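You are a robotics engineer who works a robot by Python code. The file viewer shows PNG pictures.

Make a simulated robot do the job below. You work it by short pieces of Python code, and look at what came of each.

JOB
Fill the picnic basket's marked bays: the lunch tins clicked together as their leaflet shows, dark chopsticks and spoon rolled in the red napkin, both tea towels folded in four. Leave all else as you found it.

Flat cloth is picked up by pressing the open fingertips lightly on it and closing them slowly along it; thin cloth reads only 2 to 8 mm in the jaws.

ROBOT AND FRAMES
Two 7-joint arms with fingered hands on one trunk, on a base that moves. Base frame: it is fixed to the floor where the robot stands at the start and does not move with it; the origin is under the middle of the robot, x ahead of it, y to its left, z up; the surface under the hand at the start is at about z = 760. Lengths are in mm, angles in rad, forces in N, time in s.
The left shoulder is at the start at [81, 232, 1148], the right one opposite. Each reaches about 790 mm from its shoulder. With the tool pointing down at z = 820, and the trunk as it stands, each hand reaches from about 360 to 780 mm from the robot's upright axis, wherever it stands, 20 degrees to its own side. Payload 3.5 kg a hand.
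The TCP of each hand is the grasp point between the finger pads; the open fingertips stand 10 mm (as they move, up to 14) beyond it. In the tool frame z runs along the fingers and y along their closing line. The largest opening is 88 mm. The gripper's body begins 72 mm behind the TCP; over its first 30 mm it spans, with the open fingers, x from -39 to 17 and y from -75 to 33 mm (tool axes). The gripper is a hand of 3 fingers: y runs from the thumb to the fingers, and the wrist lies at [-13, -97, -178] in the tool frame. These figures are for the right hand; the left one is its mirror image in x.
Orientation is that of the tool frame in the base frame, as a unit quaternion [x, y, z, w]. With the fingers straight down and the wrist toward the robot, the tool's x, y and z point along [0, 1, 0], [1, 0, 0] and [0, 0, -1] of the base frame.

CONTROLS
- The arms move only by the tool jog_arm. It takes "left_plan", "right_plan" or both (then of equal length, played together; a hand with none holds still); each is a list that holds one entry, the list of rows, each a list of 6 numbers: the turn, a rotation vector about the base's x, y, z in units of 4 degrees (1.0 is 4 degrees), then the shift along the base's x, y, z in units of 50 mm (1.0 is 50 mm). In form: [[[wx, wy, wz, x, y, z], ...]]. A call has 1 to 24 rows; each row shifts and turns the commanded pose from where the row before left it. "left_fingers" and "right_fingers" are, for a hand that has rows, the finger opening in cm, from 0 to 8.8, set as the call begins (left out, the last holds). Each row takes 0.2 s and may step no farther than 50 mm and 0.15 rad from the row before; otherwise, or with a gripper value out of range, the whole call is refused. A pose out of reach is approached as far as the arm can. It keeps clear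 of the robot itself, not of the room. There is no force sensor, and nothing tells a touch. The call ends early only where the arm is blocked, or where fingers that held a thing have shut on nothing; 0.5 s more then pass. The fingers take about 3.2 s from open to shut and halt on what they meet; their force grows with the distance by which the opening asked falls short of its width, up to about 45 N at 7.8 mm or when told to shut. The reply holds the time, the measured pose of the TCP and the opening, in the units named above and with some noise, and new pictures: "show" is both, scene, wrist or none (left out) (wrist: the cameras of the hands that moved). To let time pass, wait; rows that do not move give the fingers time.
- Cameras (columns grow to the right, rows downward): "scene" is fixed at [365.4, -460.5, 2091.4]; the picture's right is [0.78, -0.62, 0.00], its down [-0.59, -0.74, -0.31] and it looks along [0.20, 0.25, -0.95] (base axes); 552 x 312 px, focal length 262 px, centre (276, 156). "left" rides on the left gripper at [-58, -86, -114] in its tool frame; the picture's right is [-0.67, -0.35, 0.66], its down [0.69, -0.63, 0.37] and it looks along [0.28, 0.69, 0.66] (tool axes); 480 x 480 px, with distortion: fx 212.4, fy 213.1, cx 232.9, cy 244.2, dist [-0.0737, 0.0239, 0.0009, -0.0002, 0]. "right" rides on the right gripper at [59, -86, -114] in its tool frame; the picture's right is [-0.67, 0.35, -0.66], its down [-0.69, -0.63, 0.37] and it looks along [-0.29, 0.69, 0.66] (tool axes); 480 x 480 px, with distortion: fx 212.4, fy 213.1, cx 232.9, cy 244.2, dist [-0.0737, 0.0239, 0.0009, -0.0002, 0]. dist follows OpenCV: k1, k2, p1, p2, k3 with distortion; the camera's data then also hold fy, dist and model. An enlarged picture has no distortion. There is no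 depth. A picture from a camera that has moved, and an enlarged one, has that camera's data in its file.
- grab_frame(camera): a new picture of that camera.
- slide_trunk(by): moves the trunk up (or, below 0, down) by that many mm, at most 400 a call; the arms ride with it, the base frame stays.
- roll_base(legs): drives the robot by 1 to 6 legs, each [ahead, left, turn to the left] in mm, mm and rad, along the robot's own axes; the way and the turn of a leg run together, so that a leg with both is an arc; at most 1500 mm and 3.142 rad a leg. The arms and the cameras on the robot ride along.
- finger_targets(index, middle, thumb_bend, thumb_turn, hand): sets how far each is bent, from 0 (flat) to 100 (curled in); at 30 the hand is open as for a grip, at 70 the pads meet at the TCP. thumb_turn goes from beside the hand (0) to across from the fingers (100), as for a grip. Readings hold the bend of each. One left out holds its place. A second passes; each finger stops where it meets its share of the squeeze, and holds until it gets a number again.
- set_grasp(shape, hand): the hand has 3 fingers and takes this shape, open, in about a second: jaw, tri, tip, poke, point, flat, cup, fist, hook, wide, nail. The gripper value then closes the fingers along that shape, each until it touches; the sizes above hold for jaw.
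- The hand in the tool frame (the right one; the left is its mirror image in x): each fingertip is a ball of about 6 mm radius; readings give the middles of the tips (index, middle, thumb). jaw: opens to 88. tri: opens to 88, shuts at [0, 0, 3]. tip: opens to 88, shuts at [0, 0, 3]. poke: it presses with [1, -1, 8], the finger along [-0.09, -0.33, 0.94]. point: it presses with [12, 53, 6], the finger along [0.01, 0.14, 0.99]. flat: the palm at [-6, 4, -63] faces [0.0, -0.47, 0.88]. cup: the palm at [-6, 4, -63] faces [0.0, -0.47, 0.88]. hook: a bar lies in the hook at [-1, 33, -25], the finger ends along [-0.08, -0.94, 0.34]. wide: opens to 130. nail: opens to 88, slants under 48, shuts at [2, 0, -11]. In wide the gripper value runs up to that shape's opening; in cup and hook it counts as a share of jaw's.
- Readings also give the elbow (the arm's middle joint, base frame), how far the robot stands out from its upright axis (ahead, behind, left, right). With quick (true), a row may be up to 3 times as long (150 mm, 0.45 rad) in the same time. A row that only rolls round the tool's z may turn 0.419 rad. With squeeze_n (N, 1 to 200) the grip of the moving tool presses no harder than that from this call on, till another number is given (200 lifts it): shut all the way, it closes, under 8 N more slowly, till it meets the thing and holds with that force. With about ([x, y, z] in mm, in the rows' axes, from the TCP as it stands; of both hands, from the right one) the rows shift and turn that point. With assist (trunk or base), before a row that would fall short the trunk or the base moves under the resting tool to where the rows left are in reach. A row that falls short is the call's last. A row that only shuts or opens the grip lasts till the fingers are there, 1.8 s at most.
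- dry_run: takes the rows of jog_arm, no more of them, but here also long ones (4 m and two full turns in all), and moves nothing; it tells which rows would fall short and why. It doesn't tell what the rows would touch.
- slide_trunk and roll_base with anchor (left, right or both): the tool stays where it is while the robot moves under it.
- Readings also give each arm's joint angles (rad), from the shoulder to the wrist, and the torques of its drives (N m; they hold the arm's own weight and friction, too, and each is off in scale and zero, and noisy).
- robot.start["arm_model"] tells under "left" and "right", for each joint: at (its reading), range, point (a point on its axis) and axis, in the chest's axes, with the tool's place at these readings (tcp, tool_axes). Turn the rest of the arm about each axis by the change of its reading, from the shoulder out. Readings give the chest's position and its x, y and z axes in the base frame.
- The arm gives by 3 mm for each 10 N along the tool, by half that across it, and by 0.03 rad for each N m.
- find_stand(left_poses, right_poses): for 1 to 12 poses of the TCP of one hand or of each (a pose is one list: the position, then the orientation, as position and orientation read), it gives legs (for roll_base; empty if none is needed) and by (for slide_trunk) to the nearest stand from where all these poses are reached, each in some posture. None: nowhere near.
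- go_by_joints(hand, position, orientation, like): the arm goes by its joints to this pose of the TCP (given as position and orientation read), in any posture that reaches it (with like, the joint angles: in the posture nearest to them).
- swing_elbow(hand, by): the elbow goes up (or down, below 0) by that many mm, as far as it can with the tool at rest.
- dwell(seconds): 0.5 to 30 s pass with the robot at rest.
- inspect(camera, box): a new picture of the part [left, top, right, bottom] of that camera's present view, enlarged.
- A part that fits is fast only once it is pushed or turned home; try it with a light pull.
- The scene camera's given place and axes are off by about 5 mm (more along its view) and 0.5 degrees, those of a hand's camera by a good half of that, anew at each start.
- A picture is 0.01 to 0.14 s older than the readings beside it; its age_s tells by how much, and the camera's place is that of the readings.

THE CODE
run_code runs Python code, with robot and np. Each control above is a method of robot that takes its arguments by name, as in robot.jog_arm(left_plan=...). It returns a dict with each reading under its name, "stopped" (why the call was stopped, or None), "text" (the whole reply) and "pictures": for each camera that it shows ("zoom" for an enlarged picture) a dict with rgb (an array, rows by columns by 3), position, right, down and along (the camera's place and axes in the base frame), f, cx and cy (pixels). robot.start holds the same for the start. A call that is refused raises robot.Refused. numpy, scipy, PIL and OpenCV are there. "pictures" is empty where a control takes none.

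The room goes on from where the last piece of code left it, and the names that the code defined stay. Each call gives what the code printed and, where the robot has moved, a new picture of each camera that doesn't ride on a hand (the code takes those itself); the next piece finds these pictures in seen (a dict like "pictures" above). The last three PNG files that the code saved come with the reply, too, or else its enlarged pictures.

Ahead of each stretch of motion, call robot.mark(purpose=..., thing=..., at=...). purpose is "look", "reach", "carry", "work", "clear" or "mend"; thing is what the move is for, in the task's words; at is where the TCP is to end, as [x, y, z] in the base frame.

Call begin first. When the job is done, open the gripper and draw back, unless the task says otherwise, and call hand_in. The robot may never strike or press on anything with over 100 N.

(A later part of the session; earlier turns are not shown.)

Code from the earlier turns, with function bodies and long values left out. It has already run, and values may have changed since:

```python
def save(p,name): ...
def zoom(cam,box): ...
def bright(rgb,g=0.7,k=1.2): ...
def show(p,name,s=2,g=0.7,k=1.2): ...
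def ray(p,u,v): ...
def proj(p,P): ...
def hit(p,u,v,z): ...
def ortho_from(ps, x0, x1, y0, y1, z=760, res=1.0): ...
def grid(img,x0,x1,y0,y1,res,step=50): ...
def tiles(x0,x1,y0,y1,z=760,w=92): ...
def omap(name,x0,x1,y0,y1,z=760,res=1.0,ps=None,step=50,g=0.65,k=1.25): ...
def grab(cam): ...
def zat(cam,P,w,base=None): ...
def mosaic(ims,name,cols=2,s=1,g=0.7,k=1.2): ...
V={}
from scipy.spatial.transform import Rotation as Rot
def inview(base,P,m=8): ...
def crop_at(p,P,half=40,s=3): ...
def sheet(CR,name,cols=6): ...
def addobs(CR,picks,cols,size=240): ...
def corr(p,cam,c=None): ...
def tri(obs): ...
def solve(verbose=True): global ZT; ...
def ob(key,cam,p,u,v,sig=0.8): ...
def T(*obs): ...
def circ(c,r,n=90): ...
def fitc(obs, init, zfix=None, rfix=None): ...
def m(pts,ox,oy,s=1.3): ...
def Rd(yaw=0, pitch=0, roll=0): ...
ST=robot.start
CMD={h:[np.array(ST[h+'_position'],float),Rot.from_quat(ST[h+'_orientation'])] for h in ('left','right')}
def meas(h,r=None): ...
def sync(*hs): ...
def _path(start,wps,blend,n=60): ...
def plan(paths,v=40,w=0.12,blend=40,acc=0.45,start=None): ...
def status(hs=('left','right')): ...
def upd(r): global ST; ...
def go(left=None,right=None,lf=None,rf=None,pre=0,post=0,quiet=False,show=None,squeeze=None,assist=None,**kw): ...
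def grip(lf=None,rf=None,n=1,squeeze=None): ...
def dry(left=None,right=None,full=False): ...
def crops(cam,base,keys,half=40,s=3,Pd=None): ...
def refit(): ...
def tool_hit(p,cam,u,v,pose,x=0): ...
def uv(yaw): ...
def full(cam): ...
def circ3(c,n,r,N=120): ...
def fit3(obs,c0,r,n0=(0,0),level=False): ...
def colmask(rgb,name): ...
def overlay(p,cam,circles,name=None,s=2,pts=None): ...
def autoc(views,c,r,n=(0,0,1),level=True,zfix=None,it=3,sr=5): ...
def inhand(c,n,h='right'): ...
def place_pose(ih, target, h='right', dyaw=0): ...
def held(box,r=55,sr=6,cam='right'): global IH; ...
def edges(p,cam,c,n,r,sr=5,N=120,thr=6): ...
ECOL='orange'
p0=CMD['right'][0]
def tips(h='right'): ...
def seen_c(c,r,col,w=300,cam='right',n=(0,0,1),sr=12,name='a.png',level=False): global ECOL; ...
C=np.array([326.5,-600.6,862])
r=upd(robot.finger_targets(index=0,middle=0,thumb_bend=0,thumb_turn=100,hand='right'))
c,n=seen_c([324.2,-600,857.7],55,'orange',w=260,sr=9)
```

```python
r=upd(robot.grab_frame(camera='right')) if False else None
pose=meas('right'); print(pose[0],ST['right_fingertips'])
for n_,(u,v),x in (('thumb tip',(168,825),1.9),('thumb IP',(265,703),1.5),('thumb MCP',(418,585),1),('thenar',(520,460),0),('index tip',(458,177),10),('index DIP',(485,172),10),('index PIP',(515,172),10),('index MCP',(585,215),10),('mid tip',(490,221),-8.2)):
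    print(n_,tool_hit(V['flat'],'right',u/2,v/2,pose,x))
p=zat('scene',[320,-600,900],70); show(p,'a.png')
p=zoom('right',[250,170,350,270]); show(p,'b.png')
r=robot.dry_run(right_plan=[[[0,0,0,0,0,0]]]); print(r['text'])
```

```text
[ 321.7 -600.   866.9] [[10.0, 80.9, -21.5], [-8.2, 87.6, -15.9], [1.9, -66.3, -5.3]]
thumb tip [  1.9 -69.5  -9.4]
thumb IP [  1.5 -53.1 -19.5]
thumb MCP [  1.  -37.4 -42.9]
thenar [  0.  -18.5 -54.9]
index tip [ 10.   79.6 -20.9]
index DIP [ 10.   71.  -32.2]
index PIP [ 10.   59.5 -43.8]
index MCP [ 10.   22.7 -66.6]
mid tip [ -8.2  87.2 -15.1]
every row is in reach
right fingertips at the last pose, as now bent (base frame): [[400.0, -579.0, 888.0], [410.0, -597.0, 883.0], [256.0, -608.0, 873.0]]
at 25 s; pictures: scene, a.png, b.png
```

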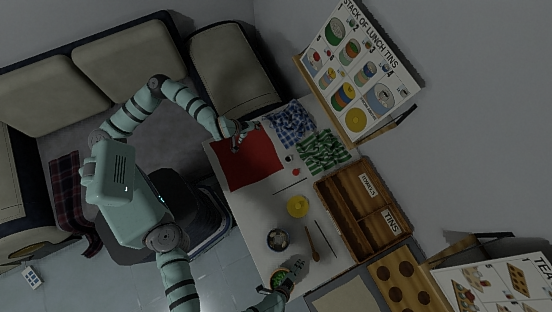

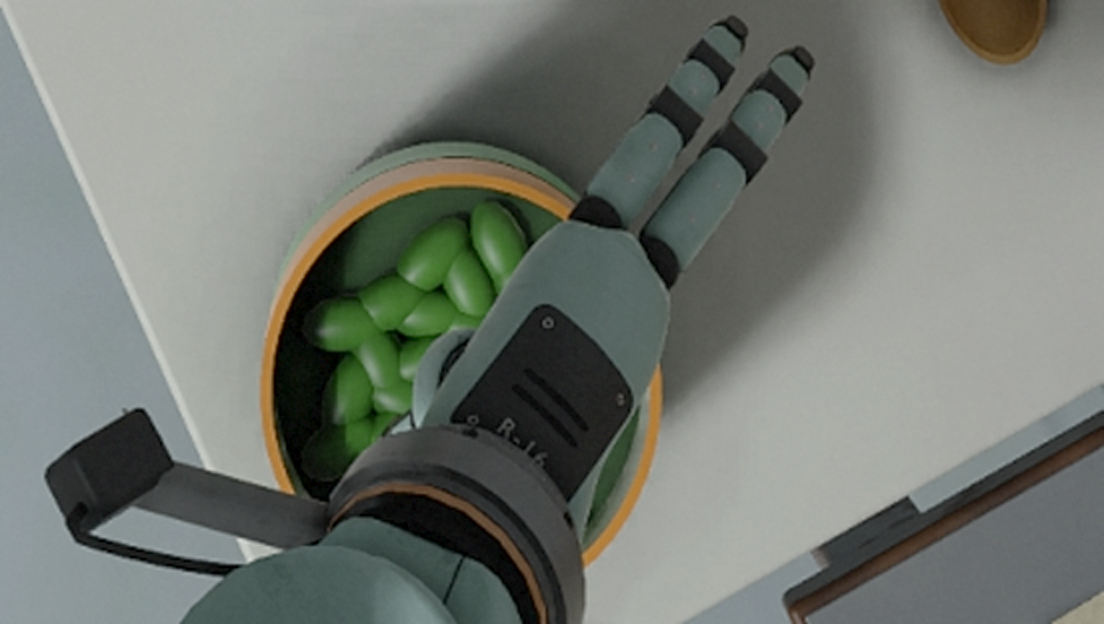

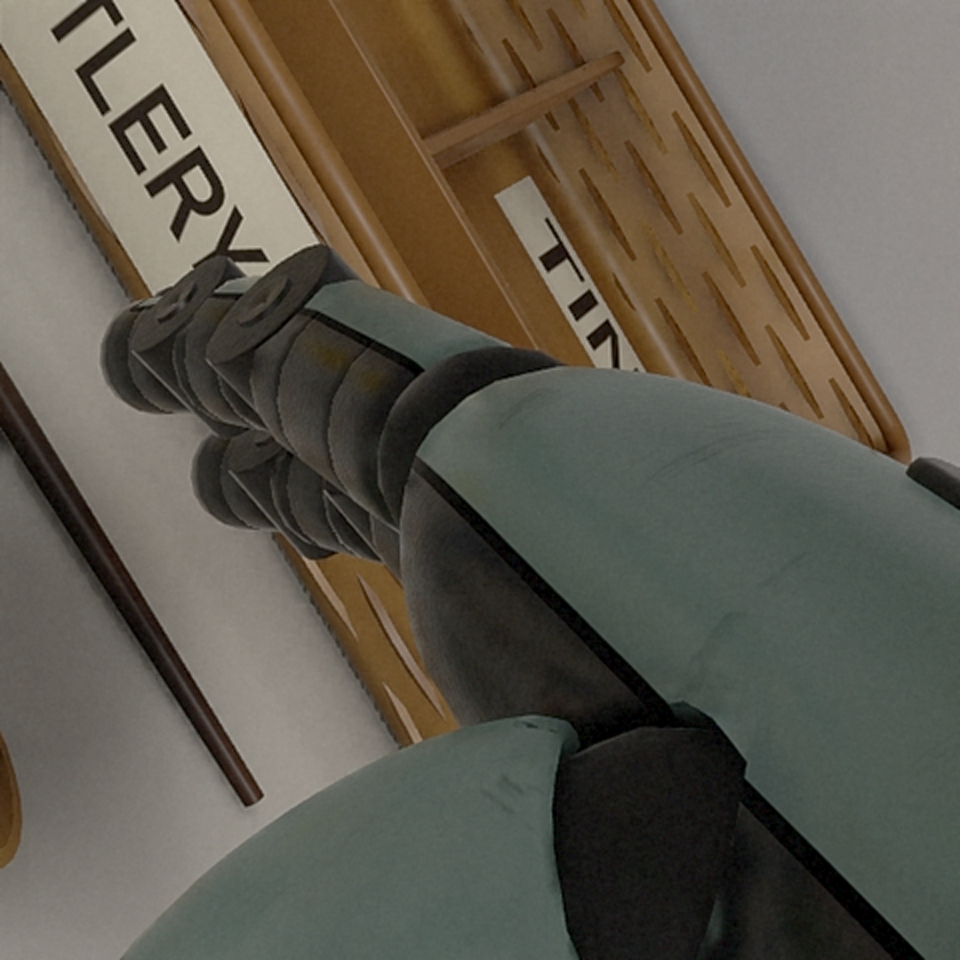

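```python
sync('right')
C=c.copy()
def vpose(C,yaw,pitch=-5,off=(0.5,11.8,-21.4)):
    R=Rd(yaw,pitch); return C-R.apply(off),R
pv,Rv=vpose(C+[1.5,0,0],8); pv=pv-[-1,1.2,1.4]; print(pv)
r=dry(right=[([pv[0],pv[1],866],Rv),(pv,),(pv-[0,0,15],)])
if 'every row' in r['text']:
    robot.mark(purpose='work',thing='orange lunch tin',at=(pv-[0,0,12]).round().tolist())
    r=go(right=[([pv[0],pv[1],866],Rv),(pv+[0,0,8],),(pv-[0,0,1],)],v=[20,10,3],blend=[10,0])
    print(tips(),r['right_joint torques'])
    c,n=seen_c(C,55,'orange',w=260,sr=9)
```

```text
[ 278.23190736 -610.14070373  836.07987123]
every row is in reach
right fingertips at the last pose, as now bent (base frame): [[359.0, -589.0, 835.0], [368.0, -607.0, 829.0], [214.0, -618.0, 833.0]]
rows 8
right t 28.1 pos [ 278.5 -610.4  834.5] err [ 0.3 -0.3 -0.6] rot [-0.2  0.3  0.1] w 132.0 q [ 1.59  2.2  -2.3   1.71  2.78 -0.48 -1.09] elb [17.0, -520.0, 1217.0]
[[ 358.8 -588.8  848.4]
 [ 370.  -606.1  843.3]
 [ 213.4 -610.3  846.7]] [1.93, 0.71, 5.71, -1.22, 0.36, 0.23, 0.01]
orange [ 290.56 -605.78  857.42] [ 0.0015 -0.0039  1.    ] 0.15 tilt 0.0
at 28 s; pictures: scene, a.png
```

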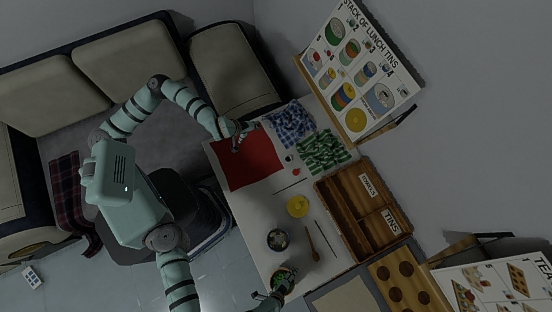

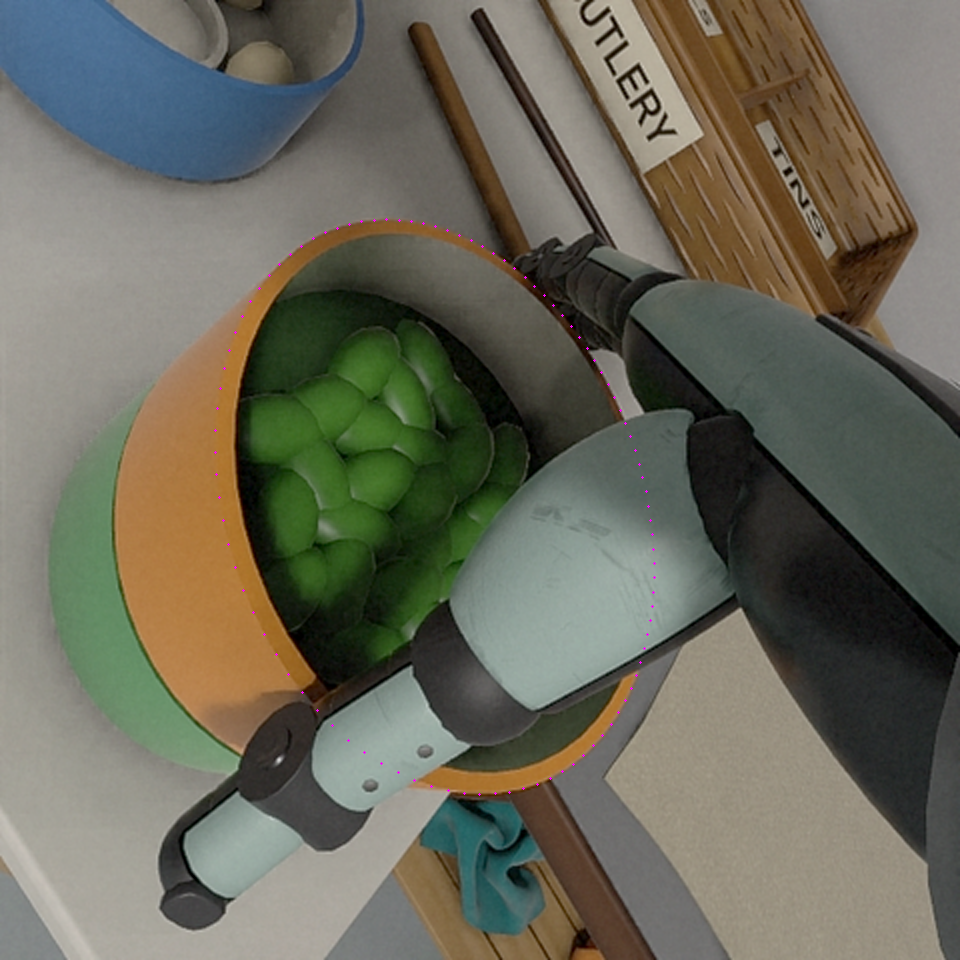

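```python
r=go(right=[(CMD['right'][0]-[0,0,9],)],v=3)
print(tips(),r['right_joint torques'])
c,n=seen_c(c,55,'orange',w=260,sr=9)
```

```text
rows 4
right t 29.4 pos [ 279.1 -609.6  830.3] err [0.9 0.5 4.2] rot [-0.  -0.2  0.2] w 133.1 q [ 1.64  2.18 -2.36  1.69  2.82 -0.48 -1.13] elb [20.0, -521.0, 1213.0]
[[ 359.2 -587.9  844.9]
 [ 370.5 -605.2  839.8]
 [ 212.8 -604.8  843.2]] [-0.45, -0.37, 3.13, -0.4, -0.46, 0.04, 0.01]
orange [ 290.53 -605.97  857.35] [-3.0e-04 -3.3e-03  1.0e+00] 0.12 tilt 0.0
at 29 s; pictures: scene, a.png
```

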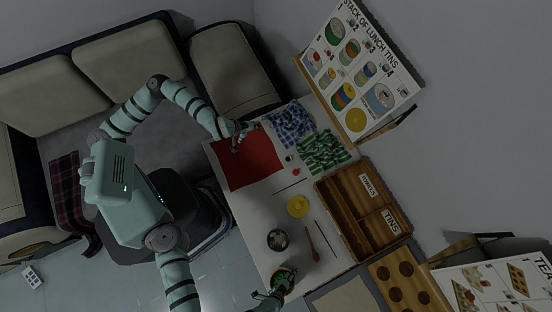

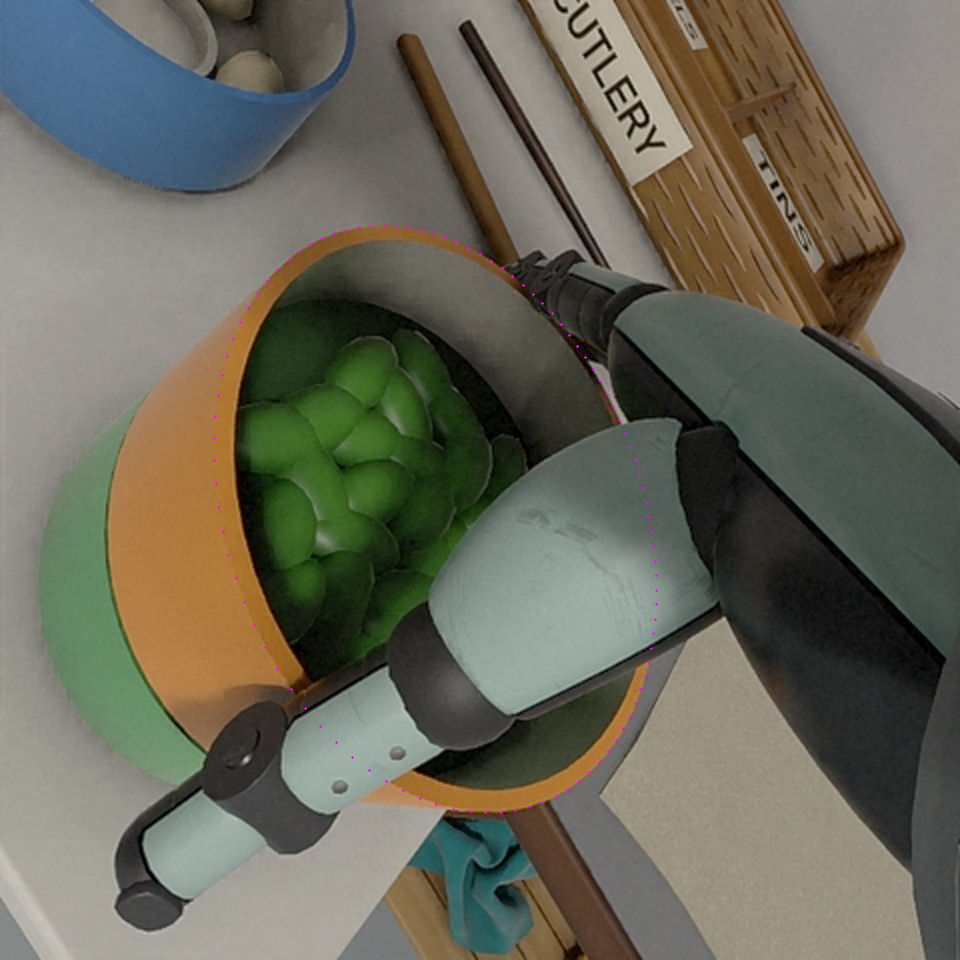

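```python
r=go(right=[(CMD['right'][0]-[0,0,8],)],v=3)
print(tips(),r['right_joint torques'],r['right_bend'])
c,n=seen_c(c,55,'orange',w=260,sr=9)
```

```text
rows 3
right t 30.5 pos [ 279.3 -607.6  827.8] err [1.1 2.5 9.7] rot [-0.3 -0.3 -0.2] w 135.9 q [ 1.67  2.17 -2.4   1.68  2.84 -0.46 -1.16] elb [23.0, -522.0, 1211.0]
[[ 360.6 -586.8  843.1]
 [ 370.7 -603.8  837.5]
 [ 212.2 -615.4  841.4]] [-2.13, -1.91, -1.73, -0.79, -1.47, 0.3, -0.38] [0.0, 0.0, 4.0, 100.0]
orange [ 292.19 -608.37  856.95] [-0.0156 -0.0056  0.9999] 0.14 tilt 0.8
at 30 s; pictures: scene, a.png
```

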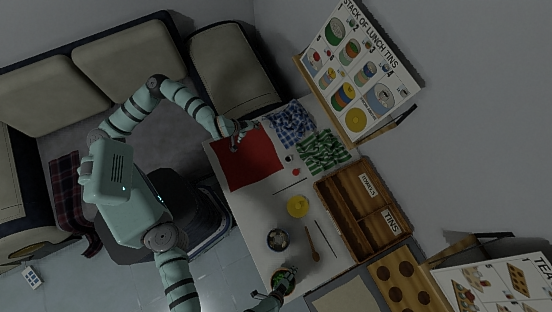

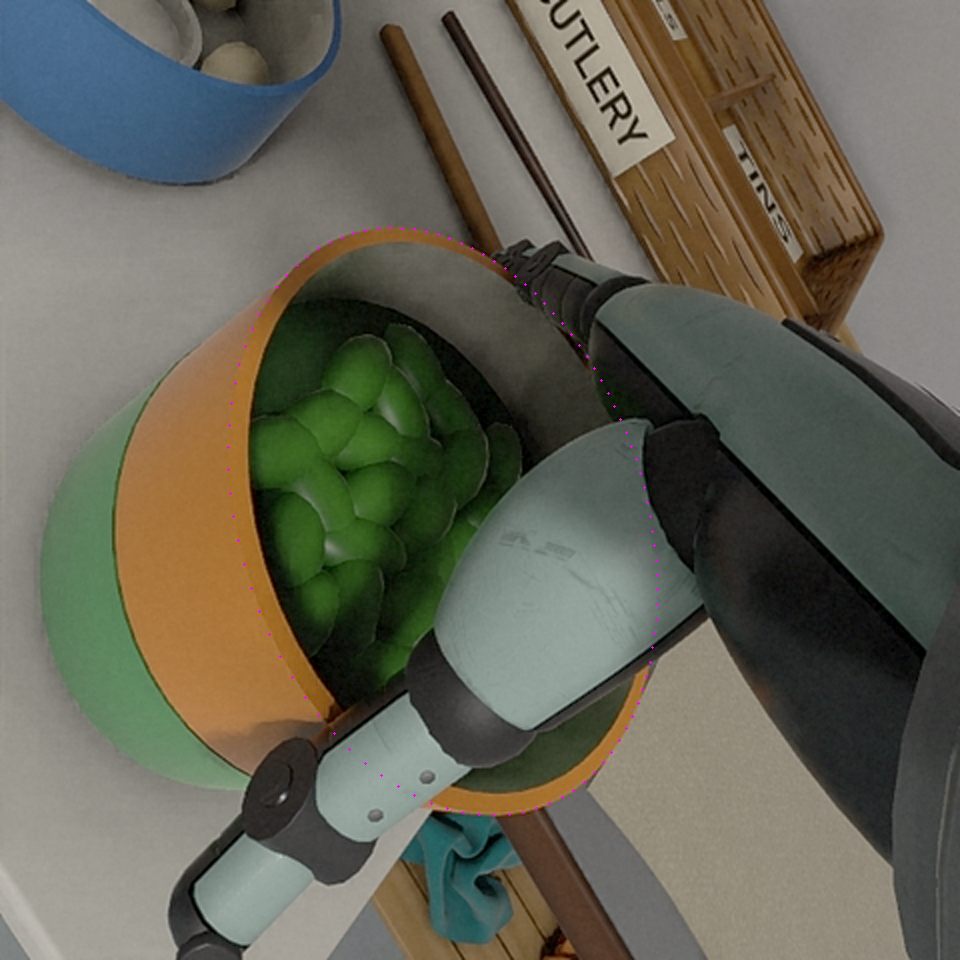

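```python
p=zat('right',[292-10,-608+54,811],80); q=corr(p,'right')
a=overlay(p,'right',[([292.2,-608.4,811],[0,0,1],55)],'a.png')
Lz=grab('left'); print(inview(Lz,np.array([292,-608,811.])))
show(zat('scene',[292,-608,830],46),'b.png')
```

```text
False
at 30 s; pictures: a.png, b.png
```

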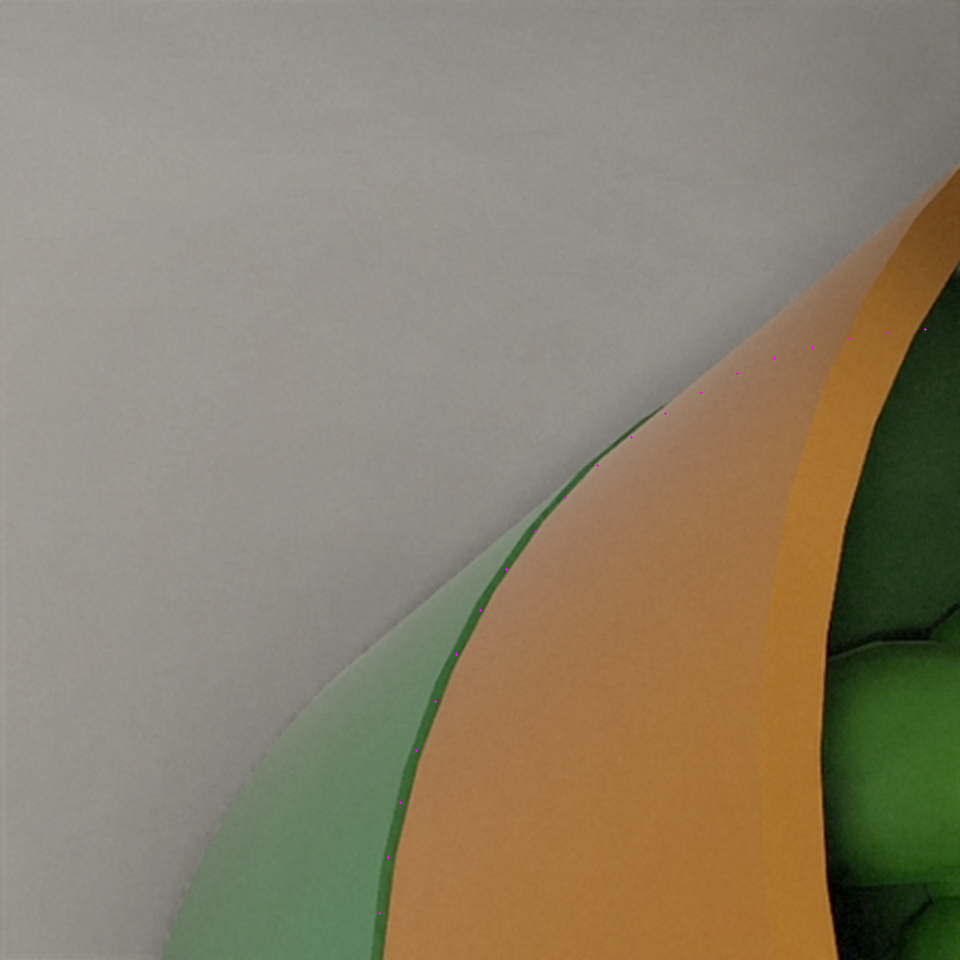

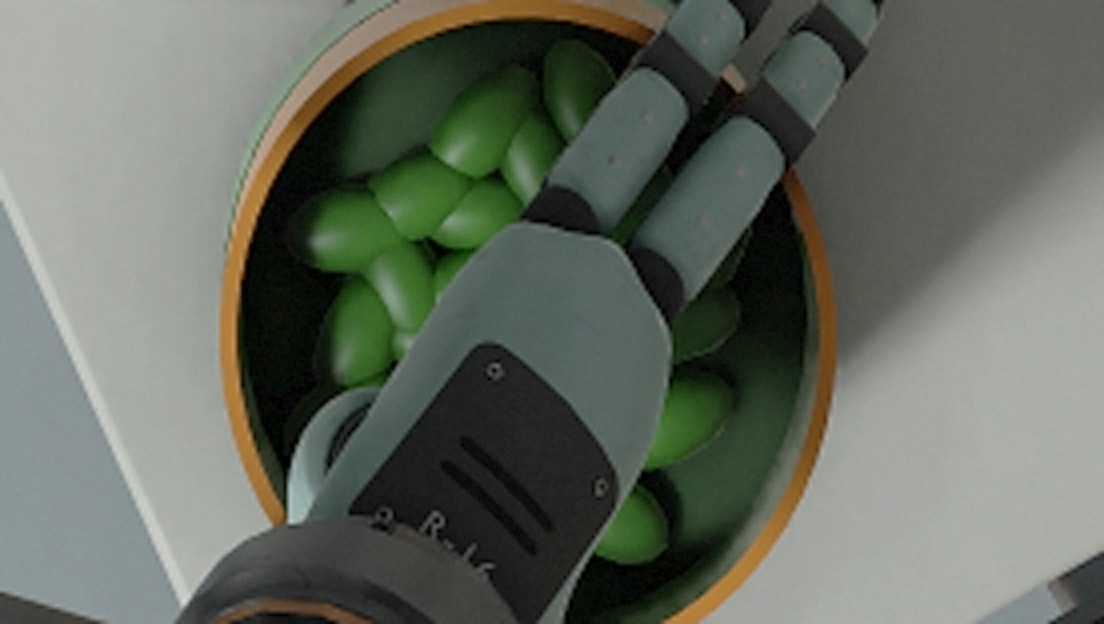

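```python
AM=robot.start['arm_model']
def fk(h,q,chest=None):
    M=AM[h]; R=np.eye(3); t=np.zeros(3); pts=[]; axs=[]
    for i in range(7):
        a=np.array(M['axis'][i],float); a/=np.linalg.norm(a); p=np.array(M['point'][i],float)
        pts.append(R@p+t); axs.append(R@a)
        Ri=Rot.from_rotvec(a*(q[i]-M['at'][i])).as_matrix(); t=t+R@(p-Ri@p); R=R@Ri
    tcp=R@np.array(M['tcp'])+t; Rt=R@np.array(M['tool_axes']).T
    cp,ca=chest if chest is not None else (np.array(ST['chest position']),np.array(ST['chest axes']).T)
    return cp+ca@tcp,ca@Rt,np.array(pts)@ca.T+cp,np.array(axs)@ca.T
def jac(h,q,chest=None):
    p,R,pts,axs=fk(h,q,chest); return np.r_[np.cross(axs,(p-pts)/1000).T,axs.T]
def force(t0,h='right'):
    J=jac(h,ST[h+'_joint angles']); d=np.array(ST[h+'_joint torques'])-np.array(t0)
    return np.linalg.lstsq(J[:3].T,d,rcond=None)[0].round(1)
print(fk('right',ST['right_joint angles'])[0], force([1.93,0.71,5.71,-1.22,0.36,0.23,0.01]))
r=go(right=[(CMD['right'][0]-[0,0,5],)],v=3)
print(tips(),force([1.93,0.71,5.71,-1.22,0.36,0.23,0.01]),r['right_bend'])
c,n=seen_c(c,55,'orange',w=260,sr=9)
```

```text
[ 277.16694072 -606.32512255  831.05864208] [  4.3  -4.5 -31.9]
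rows 2
right t 31.4 pos [ 278.3 -606.4  825.3] err [ 0.1  3.7 12.2] rot [-0.8 -0.  -0.3] w 138.7 q [ 1.67  2.16 -2.41  1.68  2.83 -0.44 -1.16] elb [27.0, -523.0, 1210.0]
[[ 362.4 -585.6  843.1]
 [ 371.8 -604.8  837.6]
 [ 214.6 -626.3  841.8]] [  6.5  -7.6 -42.4] [0.0, 0.0, 1.0, 100.0]
orange [ 293.58 -610.36  856.34] [-0.0068 -0.0037  1.    ] 0.14 tilt 0.0
at 31 s; pictures: scene, a.png
```

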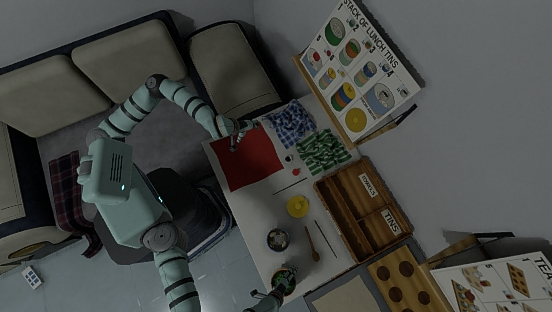

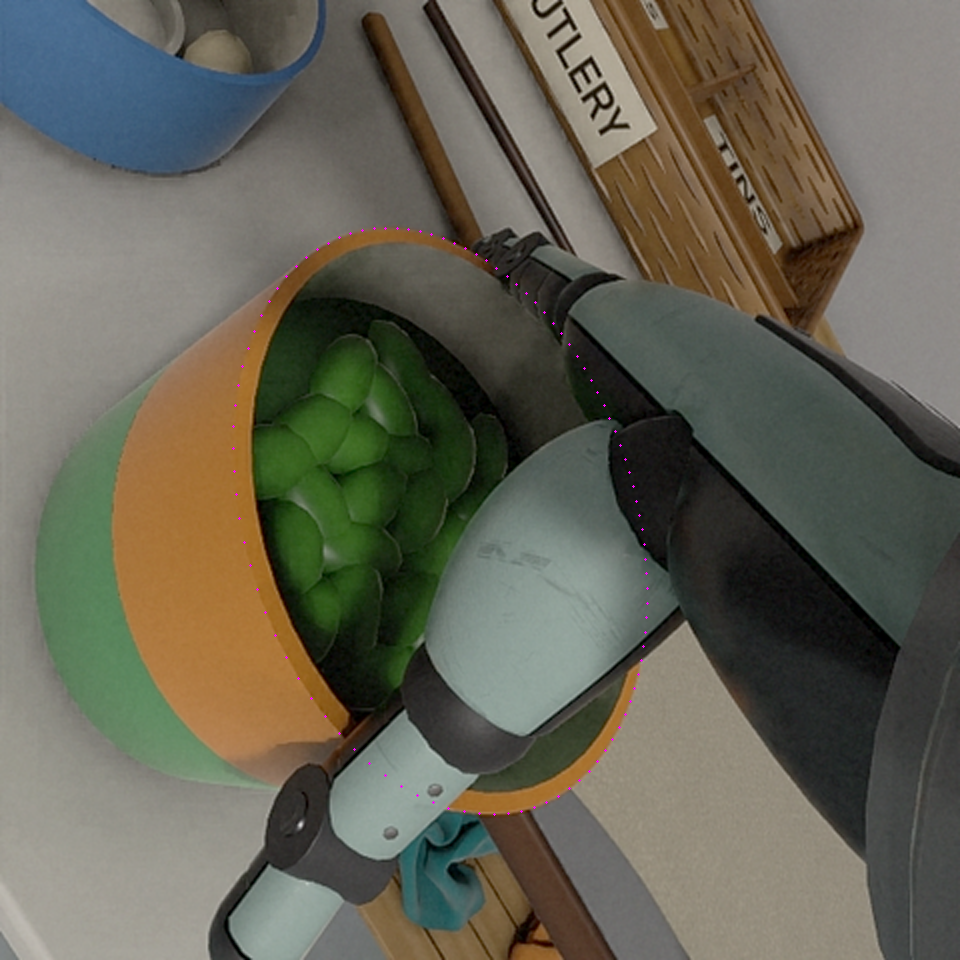

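```python
BL=np.array([384.75,-458.3,811.0]); YA=40
G=BL+53.8*uv(YA); G[2]=801
print(G)
r=dry(right=[(CMD['right'][0]+[0,0,70],),(G+[0,0,90],Rd(YA)),(G,),(G+[0,0,130],),([342,-588,925],Rd(25,-10)),([342,-588,895],)])
robot.mark(purpose='clear',thing='orange lunch tin',at=[278,-610,880])
r=go(right=[(CMD['right'][0]+[0,0,68],)],v=20)
c,n=seen_c(c,55,'orange',w=220,sr=9); STK=c.copy()
robot.mark(purpose='reach',thing='blue lunch tin',at=G.round().tolist())
r=go(right=[((CMD['right'][0]+G)/2*[1,1,0]+[0,0,905],Rd(24,-2)),(G+[0,0,70],Rd(YA)),(G+[0,0,28],)],rf=18,v=[16,16,8],acc=0.15,blend=[80,30],post=1)
print(tips())
cb,n=seen_c(BL,55,'blue',w=260,sr=6,name='b.png')
```

```text
[ 425.96319104 -423.7180266   801.        ]
every row is in reach
right fingertips at the last pose, as now bent (base frame): [[418.0, -543.0, 906.0], [432.0, -558.0, 899.0], [288.0, -625.0, 916.0]]
rows 5
right t 32.9 pos [ 278.5 -610.2  881.1] err [ 0.3 -0.1  0. ] rot [-0.1  0.1  0.1] w 131.3 q [ 1.46  2.29 -2.06  1.76  2.67 -0.61 -0.89] elb [-4.0, -509.0, 1233.0]
orange [ 231.47 -612.69  915.27] [ 0.0818 -0.3389  0.9373] 0.2 tilt 20.4
rows 23
right t 37.6 pos [ 426.4 -423.8  828.6] err [ 0.4 -0.1 -0.4] rot [-0.  -0.1 -0.3] w 16.2 q [ 1.33  1.79 -1.82  1.86  2.56 -0.39 -1.  ] elb [139.0, -526.0, 1195.0]
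[[ 435.  -410.4  825. ]
 [ 442.8 -421.8  824.9]
 [ 415.2 -433.3  825.9]]
blue [ 384.59 -457.29  811.16] [ 1.7e-03 -6.0e-04  1.0e+00] 0.11 tilt 0.0
at 38 s; pictures: scene, a.png, b.png
```

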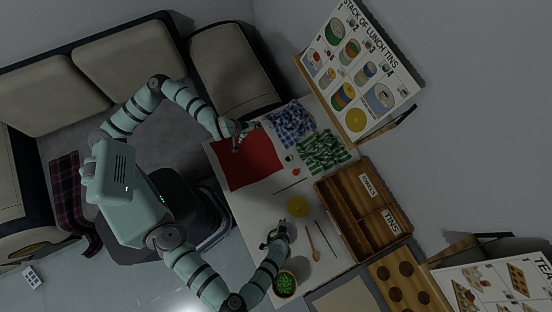

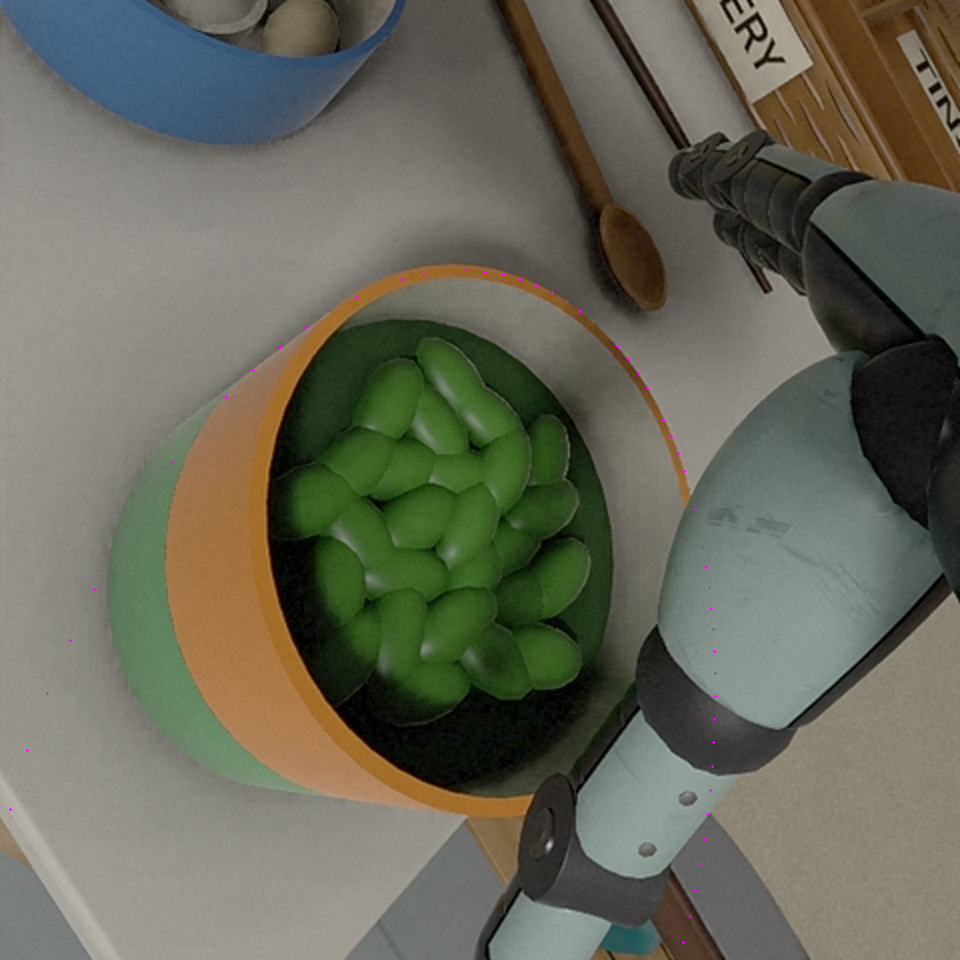

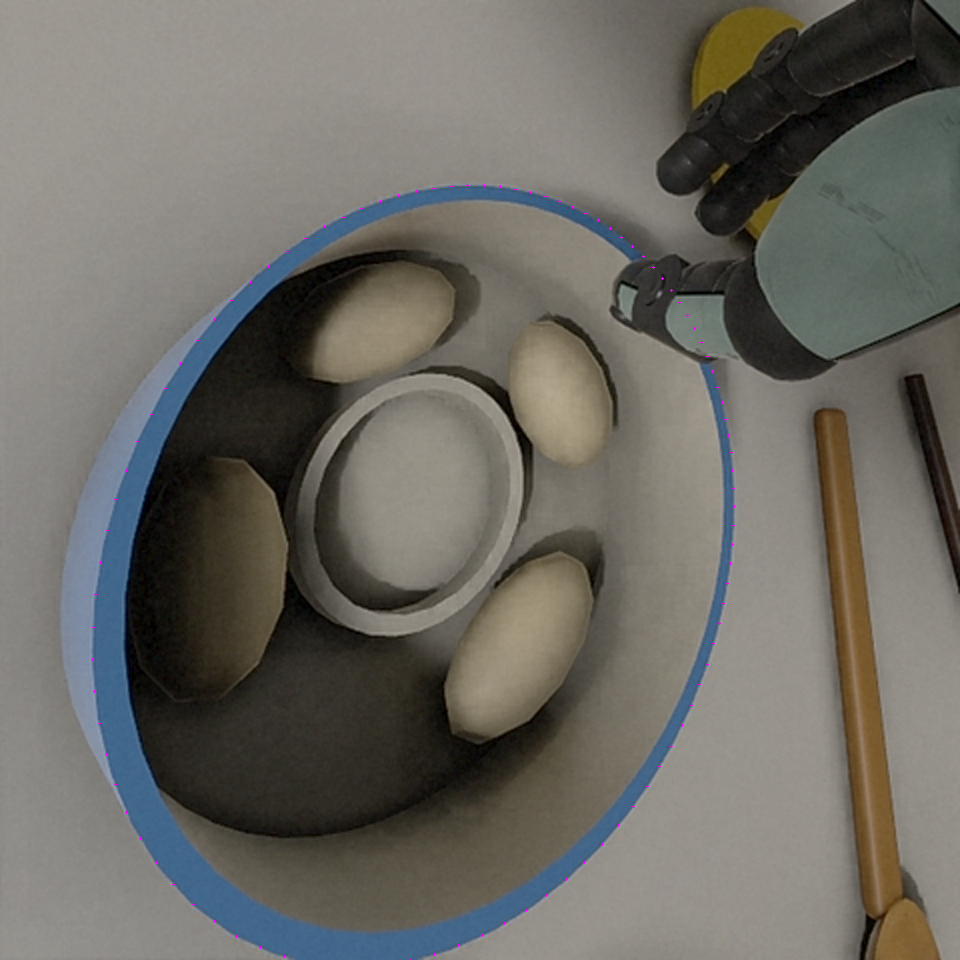

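```python
ECOL='orange'; p=zat('scene',[292,-608,856],60); STK,_,e=autoc([('scene',p)],[292,-608,856.3],55,zfix=856.3,sr=12,it=4); print(STK,e); overlay(p,'scene',[(STK,[0,0,1],55)],'b.png')
V['bl_in']=zat('right',[384.6,-457.5,776],130); pose_bl=meas('right')
G=np.r_[(cb+53.8*uv(40))[:2],801]
r=go(right=[(G,)],v=12)
r=grip(rf=0,squeeze=40)
robot.mark(purpose='carry',thing='blue lunch tin',at=[340,-586,895])
r=go(right=[(G+[0,0,110],)],v=25,acc=0.25)
ECOL='blue'; IH=(np.array([3,-53.7,0.5]),np.array([0,-0.17,-0.985]))
p,c,n=held([40,200,320,480],sr=16); overlay(p,'right',[(c,n,55)],'a.png')
```

```text
[ 292.37 -613.71  856.3 ] 0.47
rows 3
right t 38.5 pos [ 426.3 -422.3  800.6] err [ 0.5  0.4 -0.4] rot [-0.  -0.1 -0.2] w 16.2 q [ 1.23  1.73 -1.78  1.82  2.64 -0.33 -1.12] elb [152.0, -526.0, 1181.0]
right t 39.6 pos [ 426.2 -422.2  800.6] err [ 0.4  0.5 -0.4] rot [-0.1 -0.2 -0.2] w 0.0 q [ 1.23  1.73 -1.78  1.82  2.64 -0.33 -1.12] elb [152.0, -526.0, 1181.0]
  tips [[4.7, 2.6, 2.7], [-10.4, 2.8, 2.0], [0.4, -5.2, 1.7]] bend [71.0, 71.0, 70.0, 100.0]
rows 7
right t 42.2 pos [ 425.7 -422.3  910.5] err [-0.1  0.4 -0.5] rot [ 0.  -0.3 -0.2] w 0.0 q [ 1.44  1.95 -1.7   1.95  2.43 -0.64 -0.66] elb [100.0, -525.0, 1219.0]
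held [ 383.03 -455.6   916.15] [-0.1461 -0.0525  0.9879] 0.43 tilt 8.9
at 42 s; pictures: scene, b.png, a.png
```

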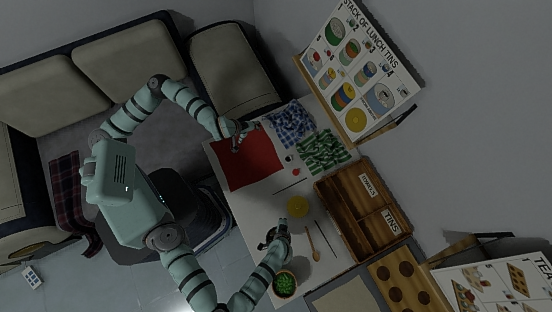

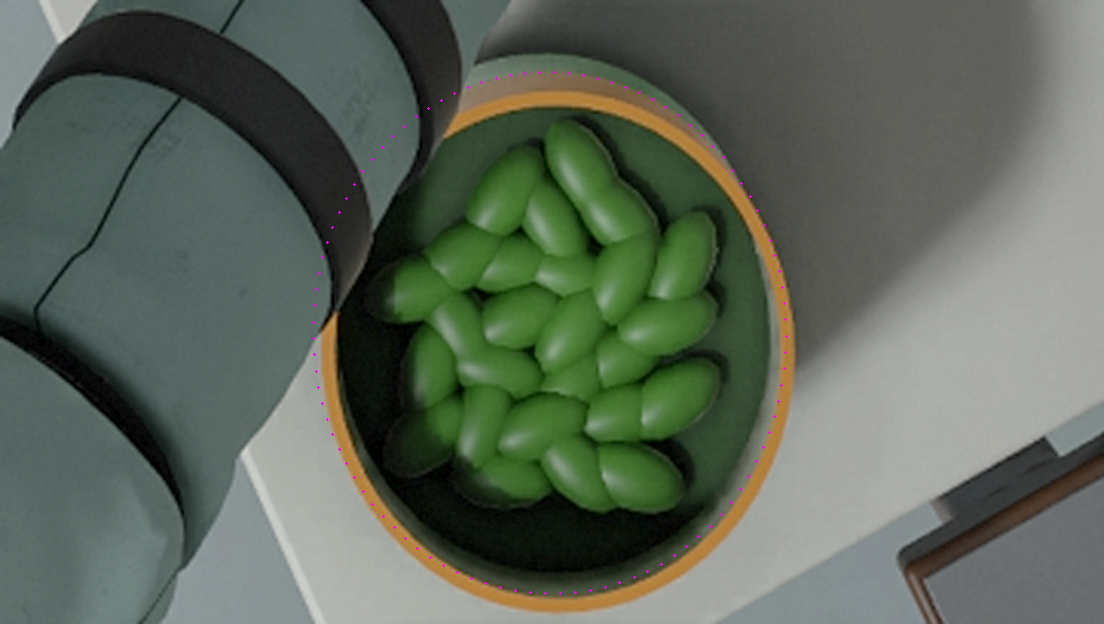

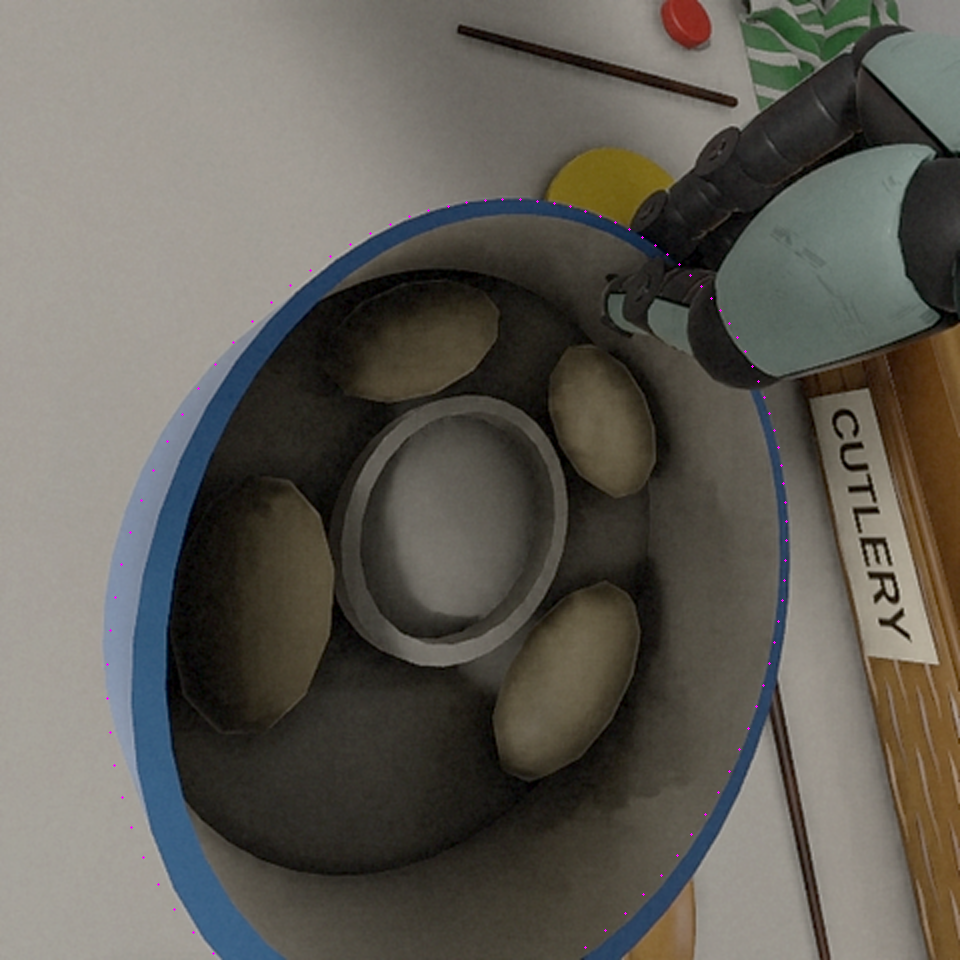

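```python
pb=p
c,n,e=fit3([('right',pb,m([(520,198),(350,251),(200,420),(133,690),(190,920),(789,530),(752,760),(640,942),(620,223)],0,0,2))],c,55); print(c,n,e)
IH=inhand(c,n); p,c,n=held([40,200,320,480],sr=3); overlay(p,'right',[(c,n,55)],'a.png')
ECOL='orange'; p=zat('scene',[290,-616,856],60); STK,_,e=autoc([('scene',p)],[290.3,-617.2,856.3],55,zfix=856.3,sr=5,it=4); print(STK,e); overlay(p,'scene',[(STK,[0,0,1],55)],'b.png')
```

```text
[ 384.64152888 -456.17744109  920.06433883] [-0.03774381 -0.02387139  0.99900228] 0.06623552110994382
held [ 384.65 -456.05  919.66] [-0.0407 -0.0186  0.999 ] 0.13 tilt 2.6
[ 291.36 -617.97  856.3 ] 0.21
at 42 s; pictures: a.png, b.png
```

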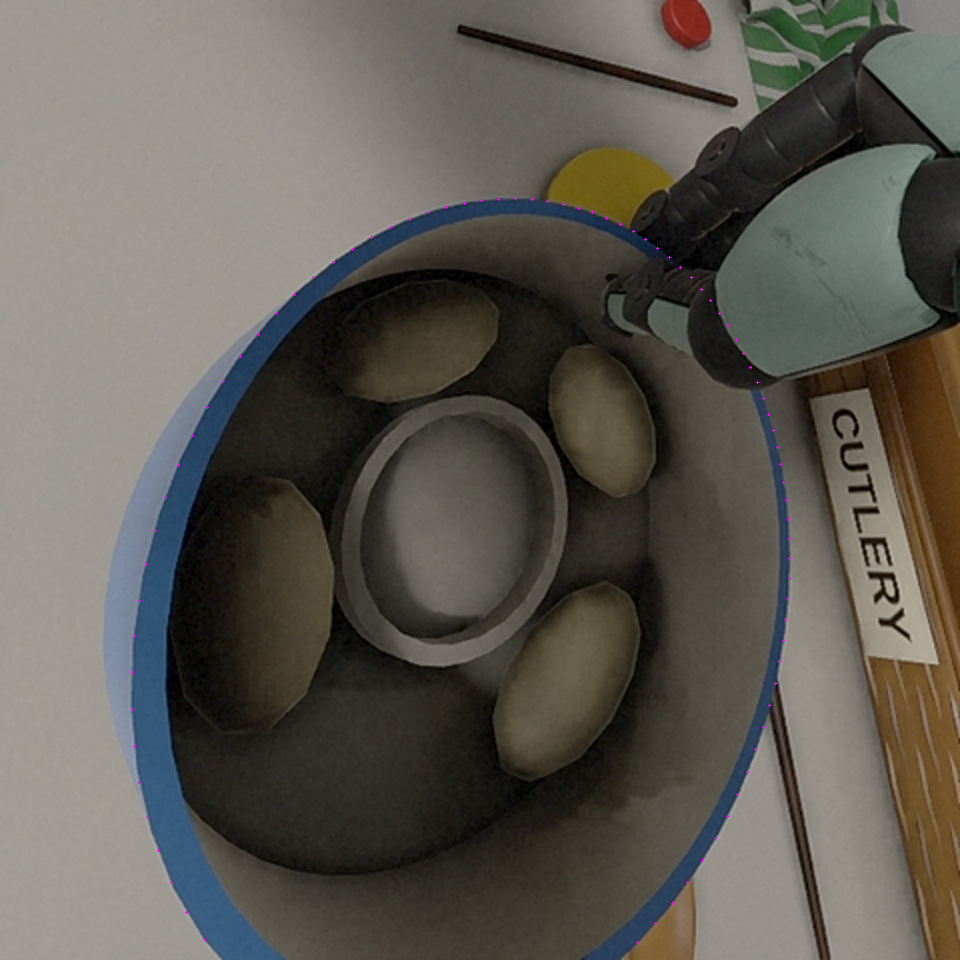

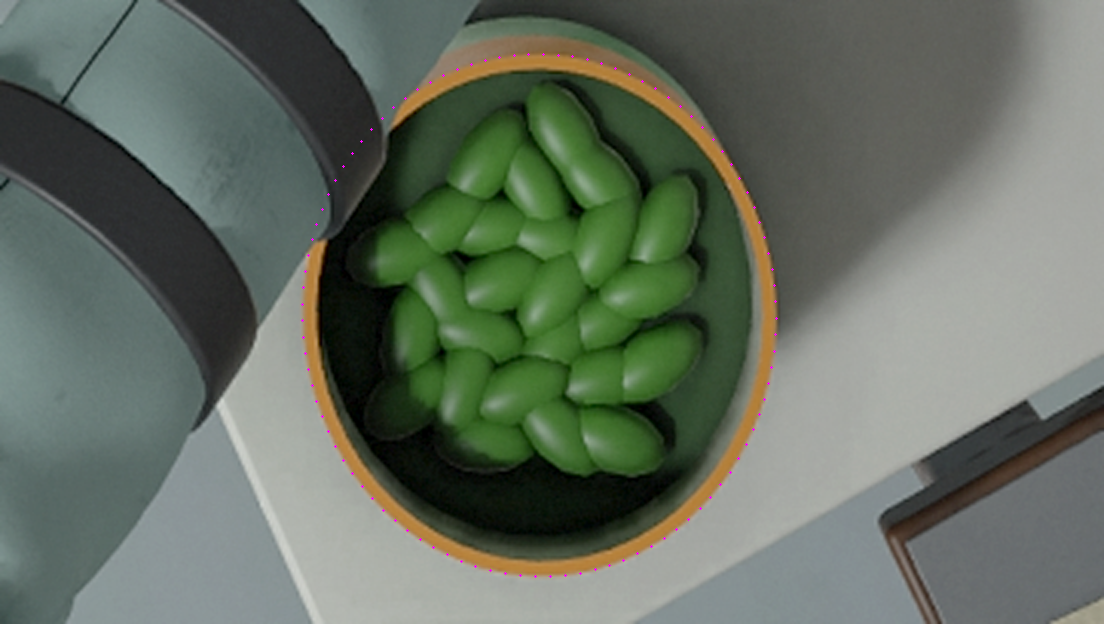

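```python
TG=STK+[-0.2,0.4,0]
pp,RR=place_pose(IH,TG+[0,0,53+9],dyaw=-15); print(pp)
r=dry(right=[(pp+[0,0,8],RR),(pp-[0,0,20],)])
r=go(right=[(pp*0.5+CMD['right'][0]*0.5+[0,0,14],RR),(pp+[0,0,9],RR),(pp,)],v=[30,30,8],blend=[100,8],acc=0.25)
ECOL='blue'; p,c,n=held([40,200,320,480],sr=5); overlay(p,'right',[(c,n,55),(TG,[0,0,1],55)],'a.png'); print('foot',c-53*n,'target',TG)
```

```text
[ 339.1946454  -596.07917727  907.35069082]
every row is in reach
right fingertips at the last pose, as now bent (base frame): [[339.0, -591.0, 884.0], [345.0, -603.0, 885.0], [335.0, -598.0, 886.0]]
rows 10
right t 44.8 pos [ 338.1 -595.6  906.9] err [-1.1  0.5 -0.5] rot [-0.3 -0.   0.2] w 0.0 q [ 1.52  2.15 -1.99  1.61  2.85 -0.86 -1.05] elb [37.0, -521.0, 1225.0]
held [ 290.76 -618.61  918.62] [ 0.0117 -0.0124  0.9999] 0.17 tilt 0.8
foot [ 290.1399 -617.9528  865.6253] target [ 291.16 -617.57  856.3 ]
at 45 s; pictures: scene, a.png
```

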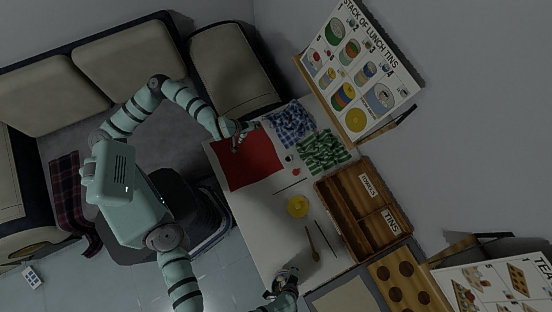

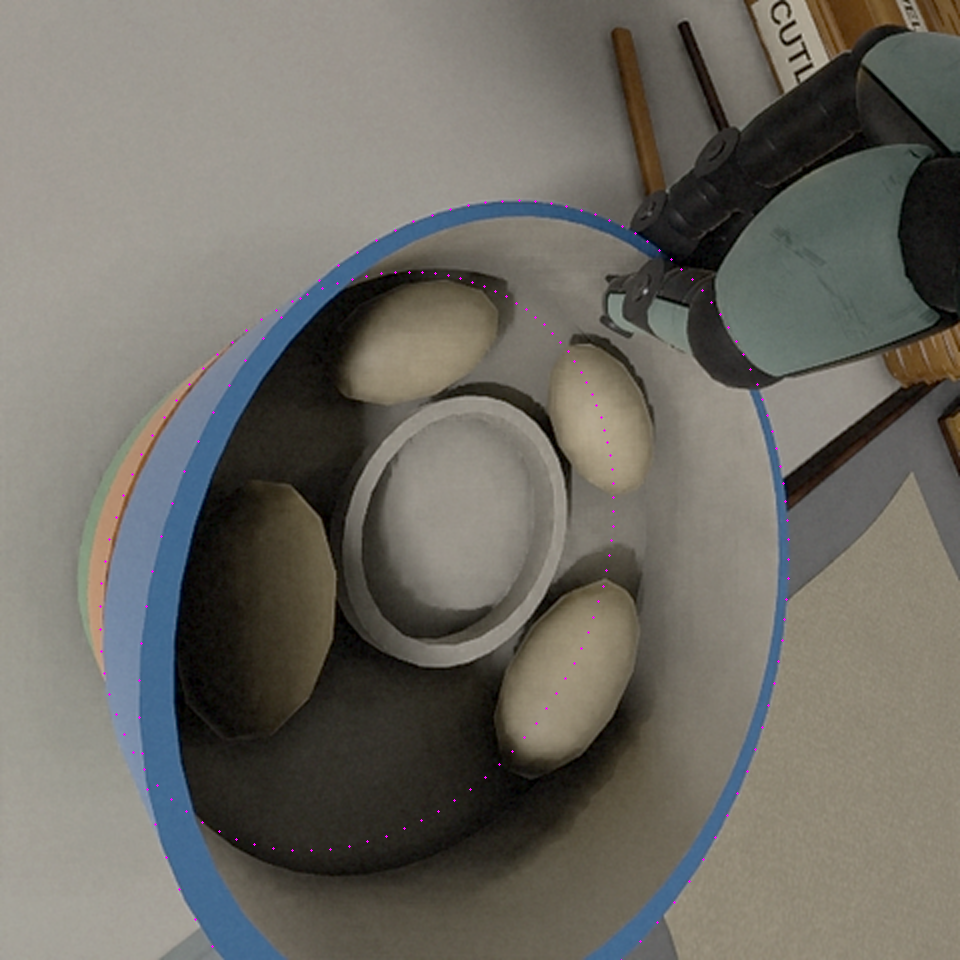

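```python
t0=ST['right_joint torques']; p0=CMD['right'][0]+[1.2,0.0,0]
r=go(right=[(p0-[0,0,4],),(p0-[0,0,15.5],)],v=4)
print(force(t0))
p,c,n=held([40,200,320,480],sr=6); overlay(p,'right',[(c,n,55),(TG,[0,0,1],55)],'a.png')
```

```text
rows 5
right t 46.1 pos [ 340.1 -595.6  891.2] err [-0.3  0.5 -0.7] rot [-0.3 -0.   0.2] w 0.0 q [ 1.57  2.12 -2.07  1.59  2.88 -0.82 -1.1 ] elb [45.0, -523.0, 1220.0]
[ 2.2 -0.9 -2.8]
held [ 292.9  -618.22  903.77] [ 0.0278 -0.0031  0.9996] 0.13 tilt 1.6
at 46 s; pictures: scene, a.png
```

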